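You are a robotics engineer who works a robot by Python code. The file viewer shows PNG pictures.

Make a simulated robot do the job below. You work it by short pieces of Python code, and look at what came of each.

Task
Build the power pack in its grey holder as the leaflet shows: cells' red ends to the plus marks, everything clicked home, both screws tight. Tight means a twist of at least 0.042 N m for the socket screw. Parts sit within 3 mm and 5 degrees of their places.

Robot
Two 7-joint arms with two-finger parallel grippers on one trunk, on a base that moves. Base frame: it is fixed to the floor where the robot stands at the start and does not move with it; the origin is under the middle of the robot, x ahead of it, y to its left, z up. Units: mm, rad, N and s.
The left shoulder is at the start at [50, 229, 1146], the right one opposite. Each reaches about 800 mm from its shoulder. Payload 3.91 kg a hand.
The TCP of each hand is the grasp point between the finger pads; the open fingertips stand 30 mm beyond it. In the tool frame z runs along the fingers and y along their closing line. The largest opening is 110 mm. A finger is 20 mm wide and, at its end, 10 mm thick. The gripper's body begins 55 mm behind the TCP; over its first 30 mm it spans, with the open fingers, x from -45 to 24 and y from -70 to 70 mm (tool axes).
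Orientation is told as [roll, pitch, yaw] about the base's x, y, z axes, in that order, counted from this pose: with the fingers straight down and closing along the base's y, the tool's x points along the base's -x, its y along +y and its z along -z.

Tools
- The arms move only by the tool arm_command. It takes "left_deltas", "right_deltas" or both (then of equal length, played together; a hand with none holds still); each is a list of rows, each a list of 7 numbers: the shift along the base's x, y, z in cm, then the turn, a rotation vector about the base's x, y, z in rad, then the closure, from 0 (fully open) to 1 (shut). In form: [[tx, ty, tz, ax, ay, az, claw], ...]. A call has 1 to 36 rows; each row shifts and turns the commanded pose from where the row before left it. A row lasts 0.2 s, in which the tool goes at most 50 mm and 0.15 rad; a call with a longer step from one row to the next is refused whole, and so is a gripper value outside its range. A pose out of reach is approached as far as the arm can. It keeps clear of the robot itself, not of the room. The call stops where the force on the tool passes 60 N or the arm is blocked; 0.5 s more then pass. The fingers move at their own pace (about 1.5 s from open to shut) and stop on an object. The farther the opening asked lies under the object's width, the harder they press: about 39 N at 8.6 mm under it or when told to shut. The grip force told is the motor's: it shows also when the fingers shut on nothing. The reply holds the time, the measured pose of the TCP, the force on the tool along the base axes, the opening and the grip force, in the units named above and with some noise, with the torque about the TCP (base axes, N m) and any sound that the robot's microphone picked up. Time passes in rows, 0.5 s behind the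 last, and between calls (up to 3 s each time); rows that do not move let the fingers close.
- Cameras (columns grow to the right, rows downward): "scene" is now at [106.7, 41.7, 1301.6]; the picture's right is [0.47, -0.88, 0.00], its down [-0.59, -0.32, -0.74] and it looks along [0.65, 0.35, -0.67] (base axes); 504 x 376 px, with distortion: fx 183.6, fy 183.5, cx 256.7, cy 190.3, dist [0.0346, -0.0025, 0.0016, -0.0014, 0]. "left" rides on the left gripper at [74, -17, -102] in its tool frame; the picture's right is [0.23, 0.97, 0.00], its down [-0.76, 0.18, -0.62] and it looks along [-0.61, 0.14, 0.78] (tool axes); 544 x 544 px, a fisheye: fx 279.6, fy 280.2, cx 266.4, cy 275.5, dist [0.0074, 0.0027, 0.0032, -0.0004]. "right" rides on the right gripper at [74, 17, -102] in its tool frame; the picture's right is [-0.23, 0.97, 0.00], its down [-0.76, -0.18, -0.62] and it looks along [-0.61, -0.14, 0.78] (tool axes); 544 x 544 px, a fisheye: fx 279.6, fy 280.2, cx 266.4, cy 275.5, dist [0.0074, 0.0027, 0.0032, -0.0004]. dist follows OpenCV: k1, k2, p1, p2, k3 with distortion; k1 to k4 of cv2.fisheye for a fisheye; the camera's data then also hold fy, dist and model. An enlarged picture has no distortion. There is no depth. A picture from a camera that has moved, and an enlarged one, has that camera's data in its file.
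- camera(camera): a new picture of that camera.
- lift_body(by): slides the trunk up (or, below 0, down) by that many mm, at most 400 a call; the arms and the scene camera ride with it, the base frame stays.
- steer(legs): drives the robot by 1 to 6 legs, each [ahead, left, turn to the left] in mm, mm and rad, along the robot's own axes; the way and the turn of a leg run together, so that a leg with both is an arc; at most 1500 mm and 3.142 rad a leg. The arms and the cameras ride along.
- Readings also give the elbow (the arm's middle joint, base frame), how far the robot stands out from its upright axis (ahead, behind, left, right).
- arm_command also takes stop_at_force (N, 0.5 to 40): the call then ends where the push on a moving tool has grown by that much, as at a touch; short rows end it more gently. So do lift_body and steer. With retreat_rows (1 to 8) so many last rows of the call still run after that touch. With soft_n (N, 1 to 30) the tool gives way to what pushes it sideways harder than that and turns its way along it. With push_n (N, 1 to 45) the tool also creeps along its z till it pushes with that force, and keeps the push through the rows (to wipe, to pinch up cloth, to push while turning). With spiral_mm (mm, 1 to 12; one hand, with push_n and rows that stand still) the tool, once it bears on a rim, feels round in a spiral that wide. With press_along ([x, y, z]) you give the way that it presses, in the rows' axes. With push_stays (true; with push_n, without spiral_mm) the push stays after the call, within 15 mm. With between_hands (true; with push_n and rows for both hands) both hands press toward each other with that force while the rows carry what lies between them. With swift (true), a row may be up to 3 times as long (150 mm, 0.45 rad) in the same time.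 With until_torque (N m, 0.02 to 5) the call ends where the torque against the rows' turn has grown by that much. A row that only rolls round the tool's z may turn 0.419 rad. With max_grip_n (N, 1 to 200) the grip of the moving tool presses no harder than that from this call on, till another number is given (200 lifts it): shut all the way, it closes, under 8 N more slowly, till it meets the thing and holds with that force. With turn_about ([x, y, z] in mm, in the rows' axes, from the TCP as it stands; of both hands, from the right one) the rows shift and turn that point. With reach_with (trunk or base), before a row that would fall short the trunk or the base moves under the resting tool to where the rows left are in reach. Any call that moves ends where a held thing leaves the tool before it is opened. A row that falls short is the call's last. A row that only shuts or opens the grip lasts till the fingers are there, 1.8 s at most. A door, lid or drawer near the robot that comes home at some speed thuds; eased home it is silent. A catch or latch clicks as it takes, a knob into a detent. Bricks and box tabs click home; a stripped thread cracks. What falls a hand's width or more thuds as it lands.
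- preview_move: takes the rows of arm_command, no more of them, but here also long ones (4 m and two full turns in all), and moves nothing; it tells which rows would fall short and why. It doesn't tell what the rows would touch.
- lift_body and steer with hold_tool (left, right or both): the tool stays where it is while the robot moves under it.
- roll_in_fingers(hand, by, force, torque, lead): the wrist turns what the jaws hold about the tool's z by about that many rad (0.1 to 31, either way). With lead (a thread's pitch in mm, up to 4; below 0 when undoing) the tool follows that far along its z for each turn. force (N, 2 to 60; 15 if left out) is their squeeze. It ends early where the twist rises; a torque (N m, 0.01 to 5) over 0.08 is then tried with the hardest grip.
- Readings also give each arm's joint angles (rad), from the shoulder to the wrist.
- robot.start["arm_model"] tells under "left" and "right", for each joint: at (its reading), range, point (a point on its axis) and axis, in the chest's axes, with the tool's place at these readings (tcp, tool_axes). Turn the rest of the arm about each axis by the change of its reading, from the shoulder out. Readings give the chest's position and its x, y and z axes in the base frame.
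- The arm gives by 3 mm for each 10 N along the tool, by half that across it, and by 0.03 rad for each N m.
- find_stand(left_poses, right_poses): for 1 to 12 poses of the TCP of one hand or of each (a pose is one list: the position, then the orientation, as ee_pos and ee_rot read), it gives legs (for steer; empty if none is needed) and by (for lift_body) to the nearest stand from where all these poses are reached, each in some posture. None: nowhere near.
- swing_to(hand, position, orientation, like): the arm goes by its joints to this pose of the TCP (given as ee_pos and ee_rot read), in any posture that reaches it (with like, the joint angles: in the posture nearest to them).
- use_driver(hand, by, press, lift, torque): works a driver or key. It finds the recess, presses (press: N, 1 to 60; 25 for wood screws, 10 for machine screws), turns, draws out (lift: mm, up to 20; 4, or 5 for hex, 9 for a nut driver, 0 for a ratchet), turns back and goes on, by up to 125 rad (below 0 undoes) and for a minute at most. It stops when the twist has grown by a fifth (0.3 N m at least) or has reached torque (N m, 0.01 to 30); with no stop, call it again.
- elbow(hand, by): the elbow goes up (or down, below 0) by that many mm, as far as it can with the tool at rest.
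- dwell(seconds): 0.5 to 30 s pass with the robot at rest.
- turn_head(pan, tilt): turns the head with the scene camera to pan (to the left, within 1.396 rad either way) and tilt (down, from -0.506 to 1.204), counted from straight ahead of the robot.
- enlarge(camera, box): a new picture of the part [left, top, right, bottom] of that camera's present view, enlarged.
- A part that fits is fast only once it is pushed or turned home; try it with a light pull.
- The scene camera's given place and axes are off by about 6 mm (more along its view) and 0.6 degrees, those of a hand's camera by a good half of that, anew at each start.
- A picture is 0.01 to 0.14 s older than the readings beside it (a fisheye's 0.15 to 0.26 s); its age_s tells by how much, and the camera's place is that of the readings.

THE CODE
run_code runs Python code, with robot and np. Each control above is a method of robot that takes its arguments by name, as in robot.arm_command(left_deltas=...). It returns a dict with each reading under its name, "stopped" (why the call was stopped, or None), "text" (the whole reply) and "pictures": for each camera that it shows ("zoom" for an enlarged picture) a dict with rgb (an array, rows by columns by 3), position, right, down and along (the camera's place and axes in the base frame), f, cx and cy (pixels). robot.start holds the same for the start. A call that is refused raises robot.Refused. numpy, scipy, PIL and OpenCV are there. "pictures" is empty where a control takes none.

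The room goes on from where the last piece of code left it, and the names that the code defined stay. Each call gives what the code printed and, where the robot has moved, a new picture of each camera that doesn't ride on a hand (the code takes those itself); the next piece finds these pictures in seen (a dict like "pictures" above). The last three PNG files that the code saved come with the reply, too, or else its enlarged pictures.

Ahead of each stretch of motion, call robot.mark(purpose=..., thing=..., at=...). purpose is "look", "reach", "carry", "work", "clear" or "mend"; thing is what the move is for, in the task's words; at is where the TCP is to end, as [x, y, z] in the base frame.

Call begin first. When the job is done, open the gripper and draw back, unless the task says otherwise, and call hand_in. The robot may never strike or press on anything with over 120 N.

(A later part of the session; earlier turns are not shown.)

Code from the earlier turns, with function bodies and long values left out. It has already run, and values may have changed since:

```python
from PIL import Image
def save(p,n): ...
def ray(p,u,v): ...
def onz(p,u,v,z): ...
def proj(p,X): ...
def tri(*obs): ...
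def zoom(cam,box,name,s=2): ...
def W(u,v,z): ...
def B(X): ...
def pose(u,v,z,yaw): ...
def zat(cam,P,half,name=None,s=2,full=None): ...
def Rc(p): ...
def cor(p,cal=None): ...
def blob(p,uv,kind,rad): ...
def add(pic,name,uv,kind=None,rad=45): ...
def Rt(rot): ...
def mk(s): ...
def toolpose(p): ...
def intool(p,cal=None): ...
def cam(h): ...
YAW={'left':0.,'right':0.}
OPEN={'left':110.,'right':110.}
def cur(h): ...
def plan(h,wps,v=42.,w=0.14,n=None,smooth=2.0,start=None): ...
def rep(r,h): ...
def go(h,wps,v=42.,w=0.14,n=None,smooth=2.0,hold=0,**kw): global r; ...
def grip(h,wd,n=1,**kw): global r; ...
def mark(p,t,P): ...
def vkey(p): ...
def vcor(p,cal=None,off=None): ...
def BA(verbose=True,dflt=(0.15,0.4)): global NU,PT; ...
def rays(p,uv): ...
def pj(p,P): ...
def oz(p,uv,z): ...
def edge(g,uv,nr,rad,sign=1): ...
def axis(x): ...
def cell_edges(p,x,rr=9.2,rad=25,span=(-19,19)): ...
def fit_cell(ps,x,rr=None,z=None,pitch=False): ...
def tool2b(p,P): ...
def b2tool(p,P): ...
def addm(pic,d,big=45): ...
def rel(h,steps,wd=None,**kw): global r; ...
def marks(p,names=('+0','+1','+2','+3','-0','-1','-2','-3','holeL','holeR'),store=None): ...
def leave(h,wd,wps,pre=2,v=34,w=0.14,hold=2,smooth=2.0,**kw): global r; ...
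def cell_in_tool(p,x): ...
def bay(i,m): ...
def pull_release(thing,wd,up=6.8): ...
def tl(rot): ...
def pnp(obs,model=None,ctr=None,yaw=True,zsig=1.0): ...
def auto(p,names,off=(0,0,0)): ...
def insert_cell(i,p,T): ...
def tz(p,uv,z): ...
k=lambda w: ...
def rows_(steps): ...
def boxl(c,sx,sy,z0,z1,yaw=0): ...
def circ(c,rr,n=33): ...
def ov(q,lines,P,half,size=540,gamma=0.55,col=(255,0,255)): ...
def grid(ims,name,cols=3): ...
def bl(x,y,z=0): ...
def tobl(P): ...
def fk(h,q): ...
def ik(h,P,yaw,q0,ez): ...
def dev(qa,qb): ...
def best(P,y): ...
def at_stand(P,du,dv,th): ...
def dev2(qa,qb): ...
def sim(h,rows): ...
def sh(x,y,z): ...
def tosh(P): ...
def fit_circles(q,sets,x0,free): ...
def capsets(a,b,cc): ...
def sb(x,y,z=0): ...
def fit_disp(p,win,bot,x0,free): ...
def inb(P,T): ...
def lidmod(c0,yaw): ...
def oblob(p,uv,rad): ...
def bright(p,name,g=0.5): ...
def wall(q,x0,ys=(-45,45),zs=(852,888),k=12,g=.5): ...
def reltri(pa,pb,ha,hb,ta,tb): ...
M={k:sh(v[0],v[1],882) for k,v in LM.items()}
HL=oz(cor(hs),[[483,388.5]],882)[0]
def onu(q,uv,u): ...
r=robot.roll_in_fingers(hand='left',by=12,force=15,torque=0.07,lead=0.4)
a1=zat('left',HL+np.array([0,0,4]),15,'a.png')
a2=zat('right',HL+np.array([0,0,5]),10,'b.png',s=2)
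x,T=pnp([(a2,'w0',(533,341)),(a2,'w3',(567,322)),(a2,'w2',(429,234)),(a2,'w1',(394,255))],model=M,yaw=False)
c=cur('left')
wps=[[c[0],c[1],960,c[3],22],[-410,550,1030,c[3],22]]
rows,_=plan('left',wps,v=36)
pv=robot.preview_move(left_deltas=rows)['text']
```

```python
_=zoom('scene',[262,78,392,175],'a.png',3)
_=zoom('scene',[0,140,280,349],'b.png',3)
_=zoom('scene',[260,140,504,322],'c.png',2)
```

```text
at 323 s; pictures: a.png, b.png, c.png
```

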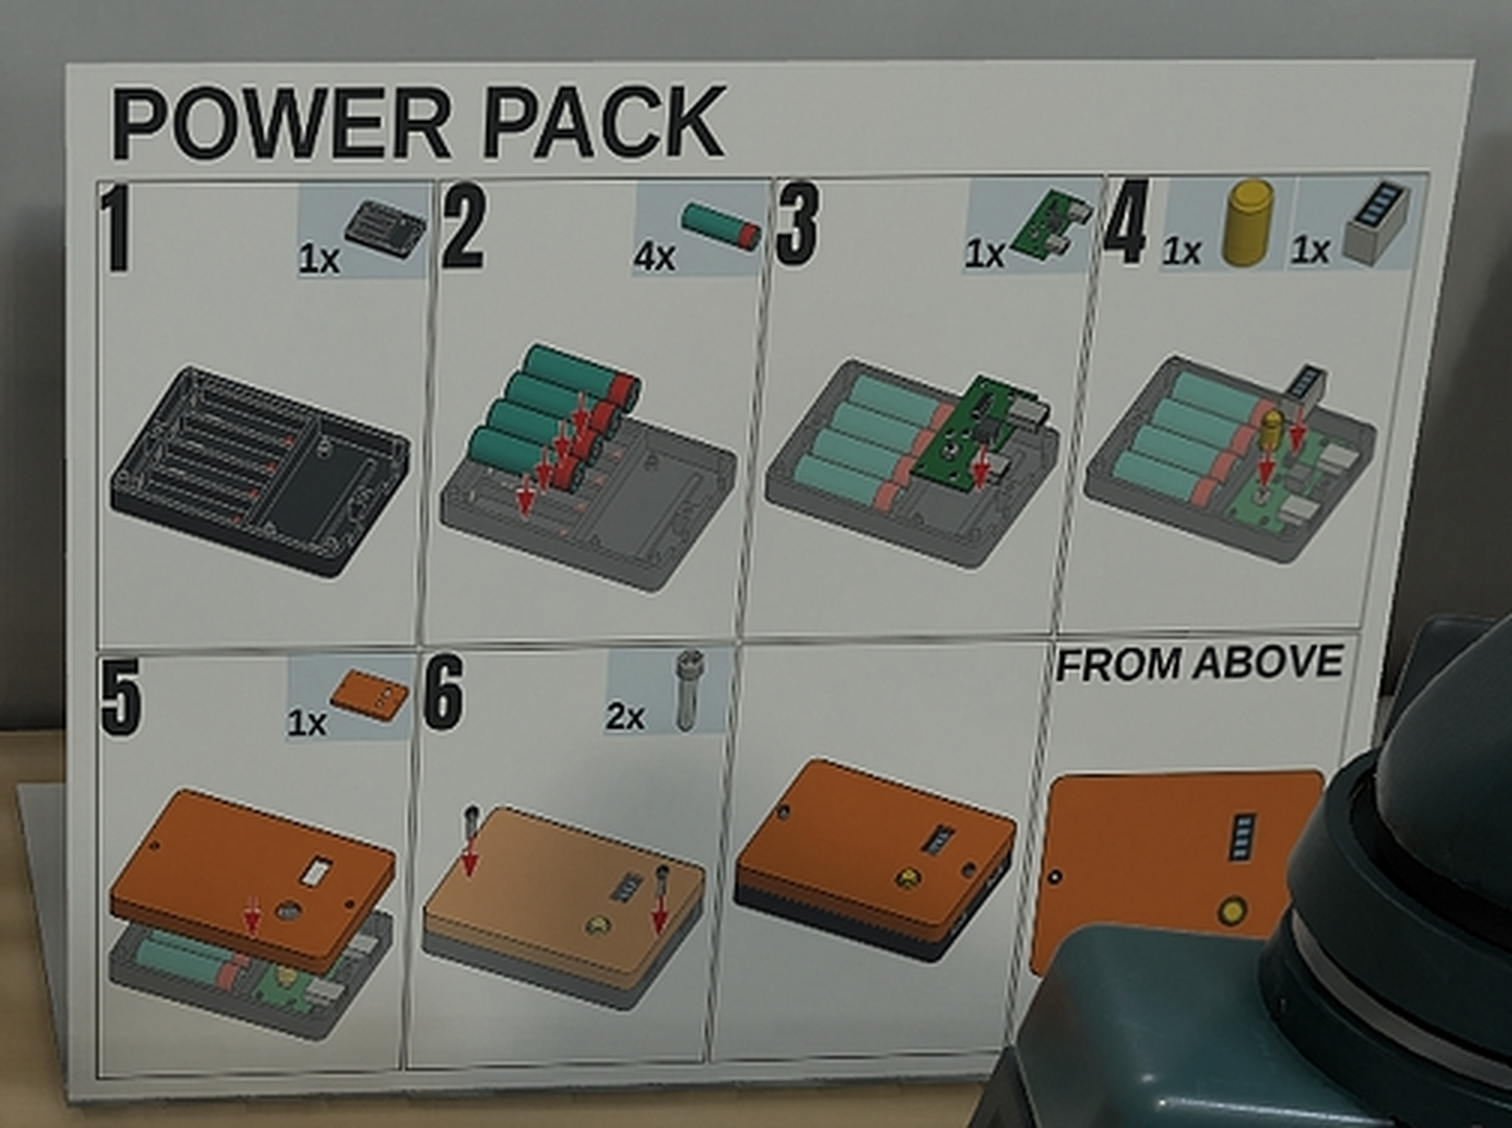

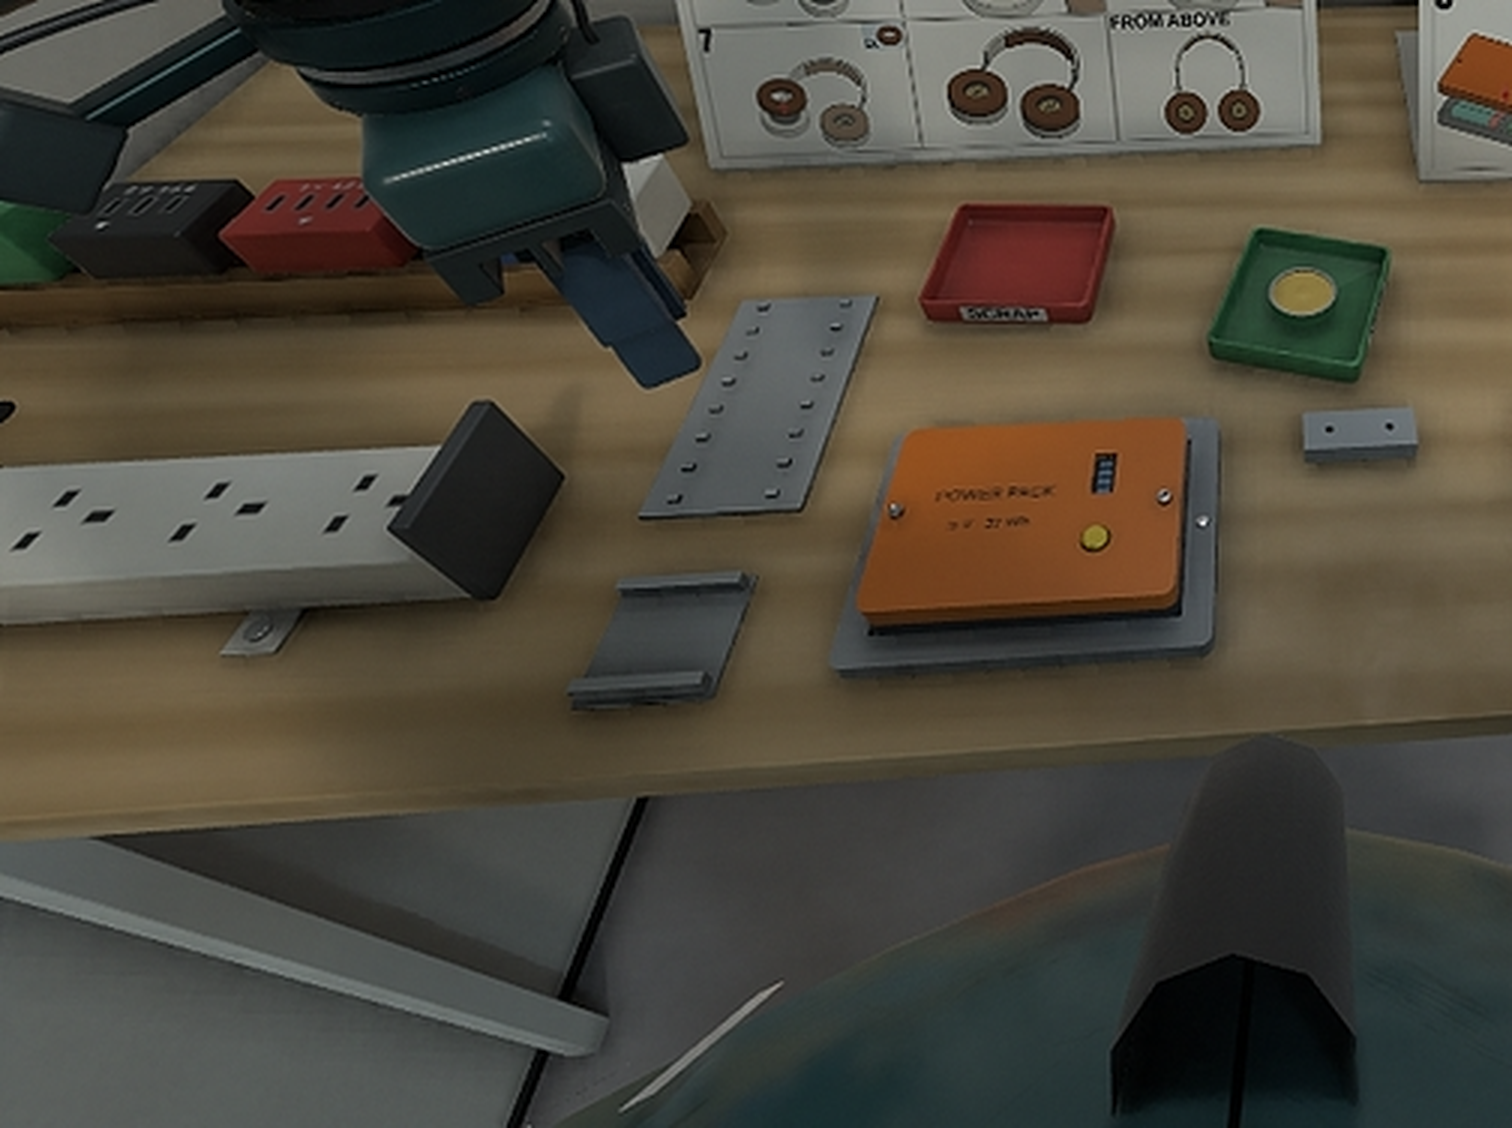

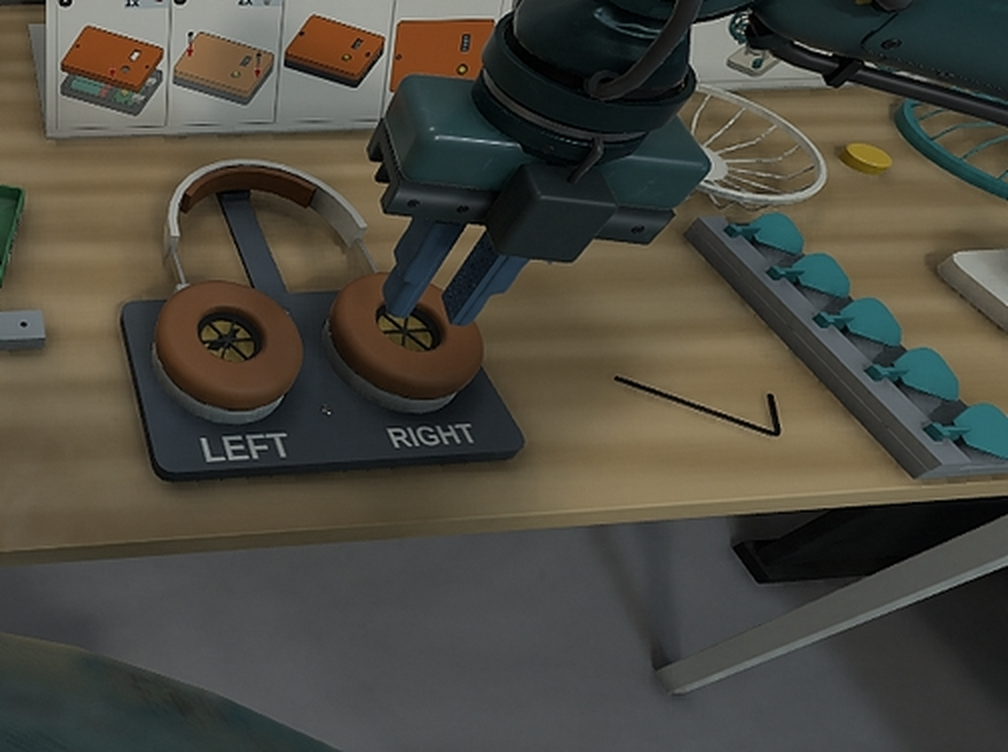

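Request:
hand_in()

```text
Handed in.
```

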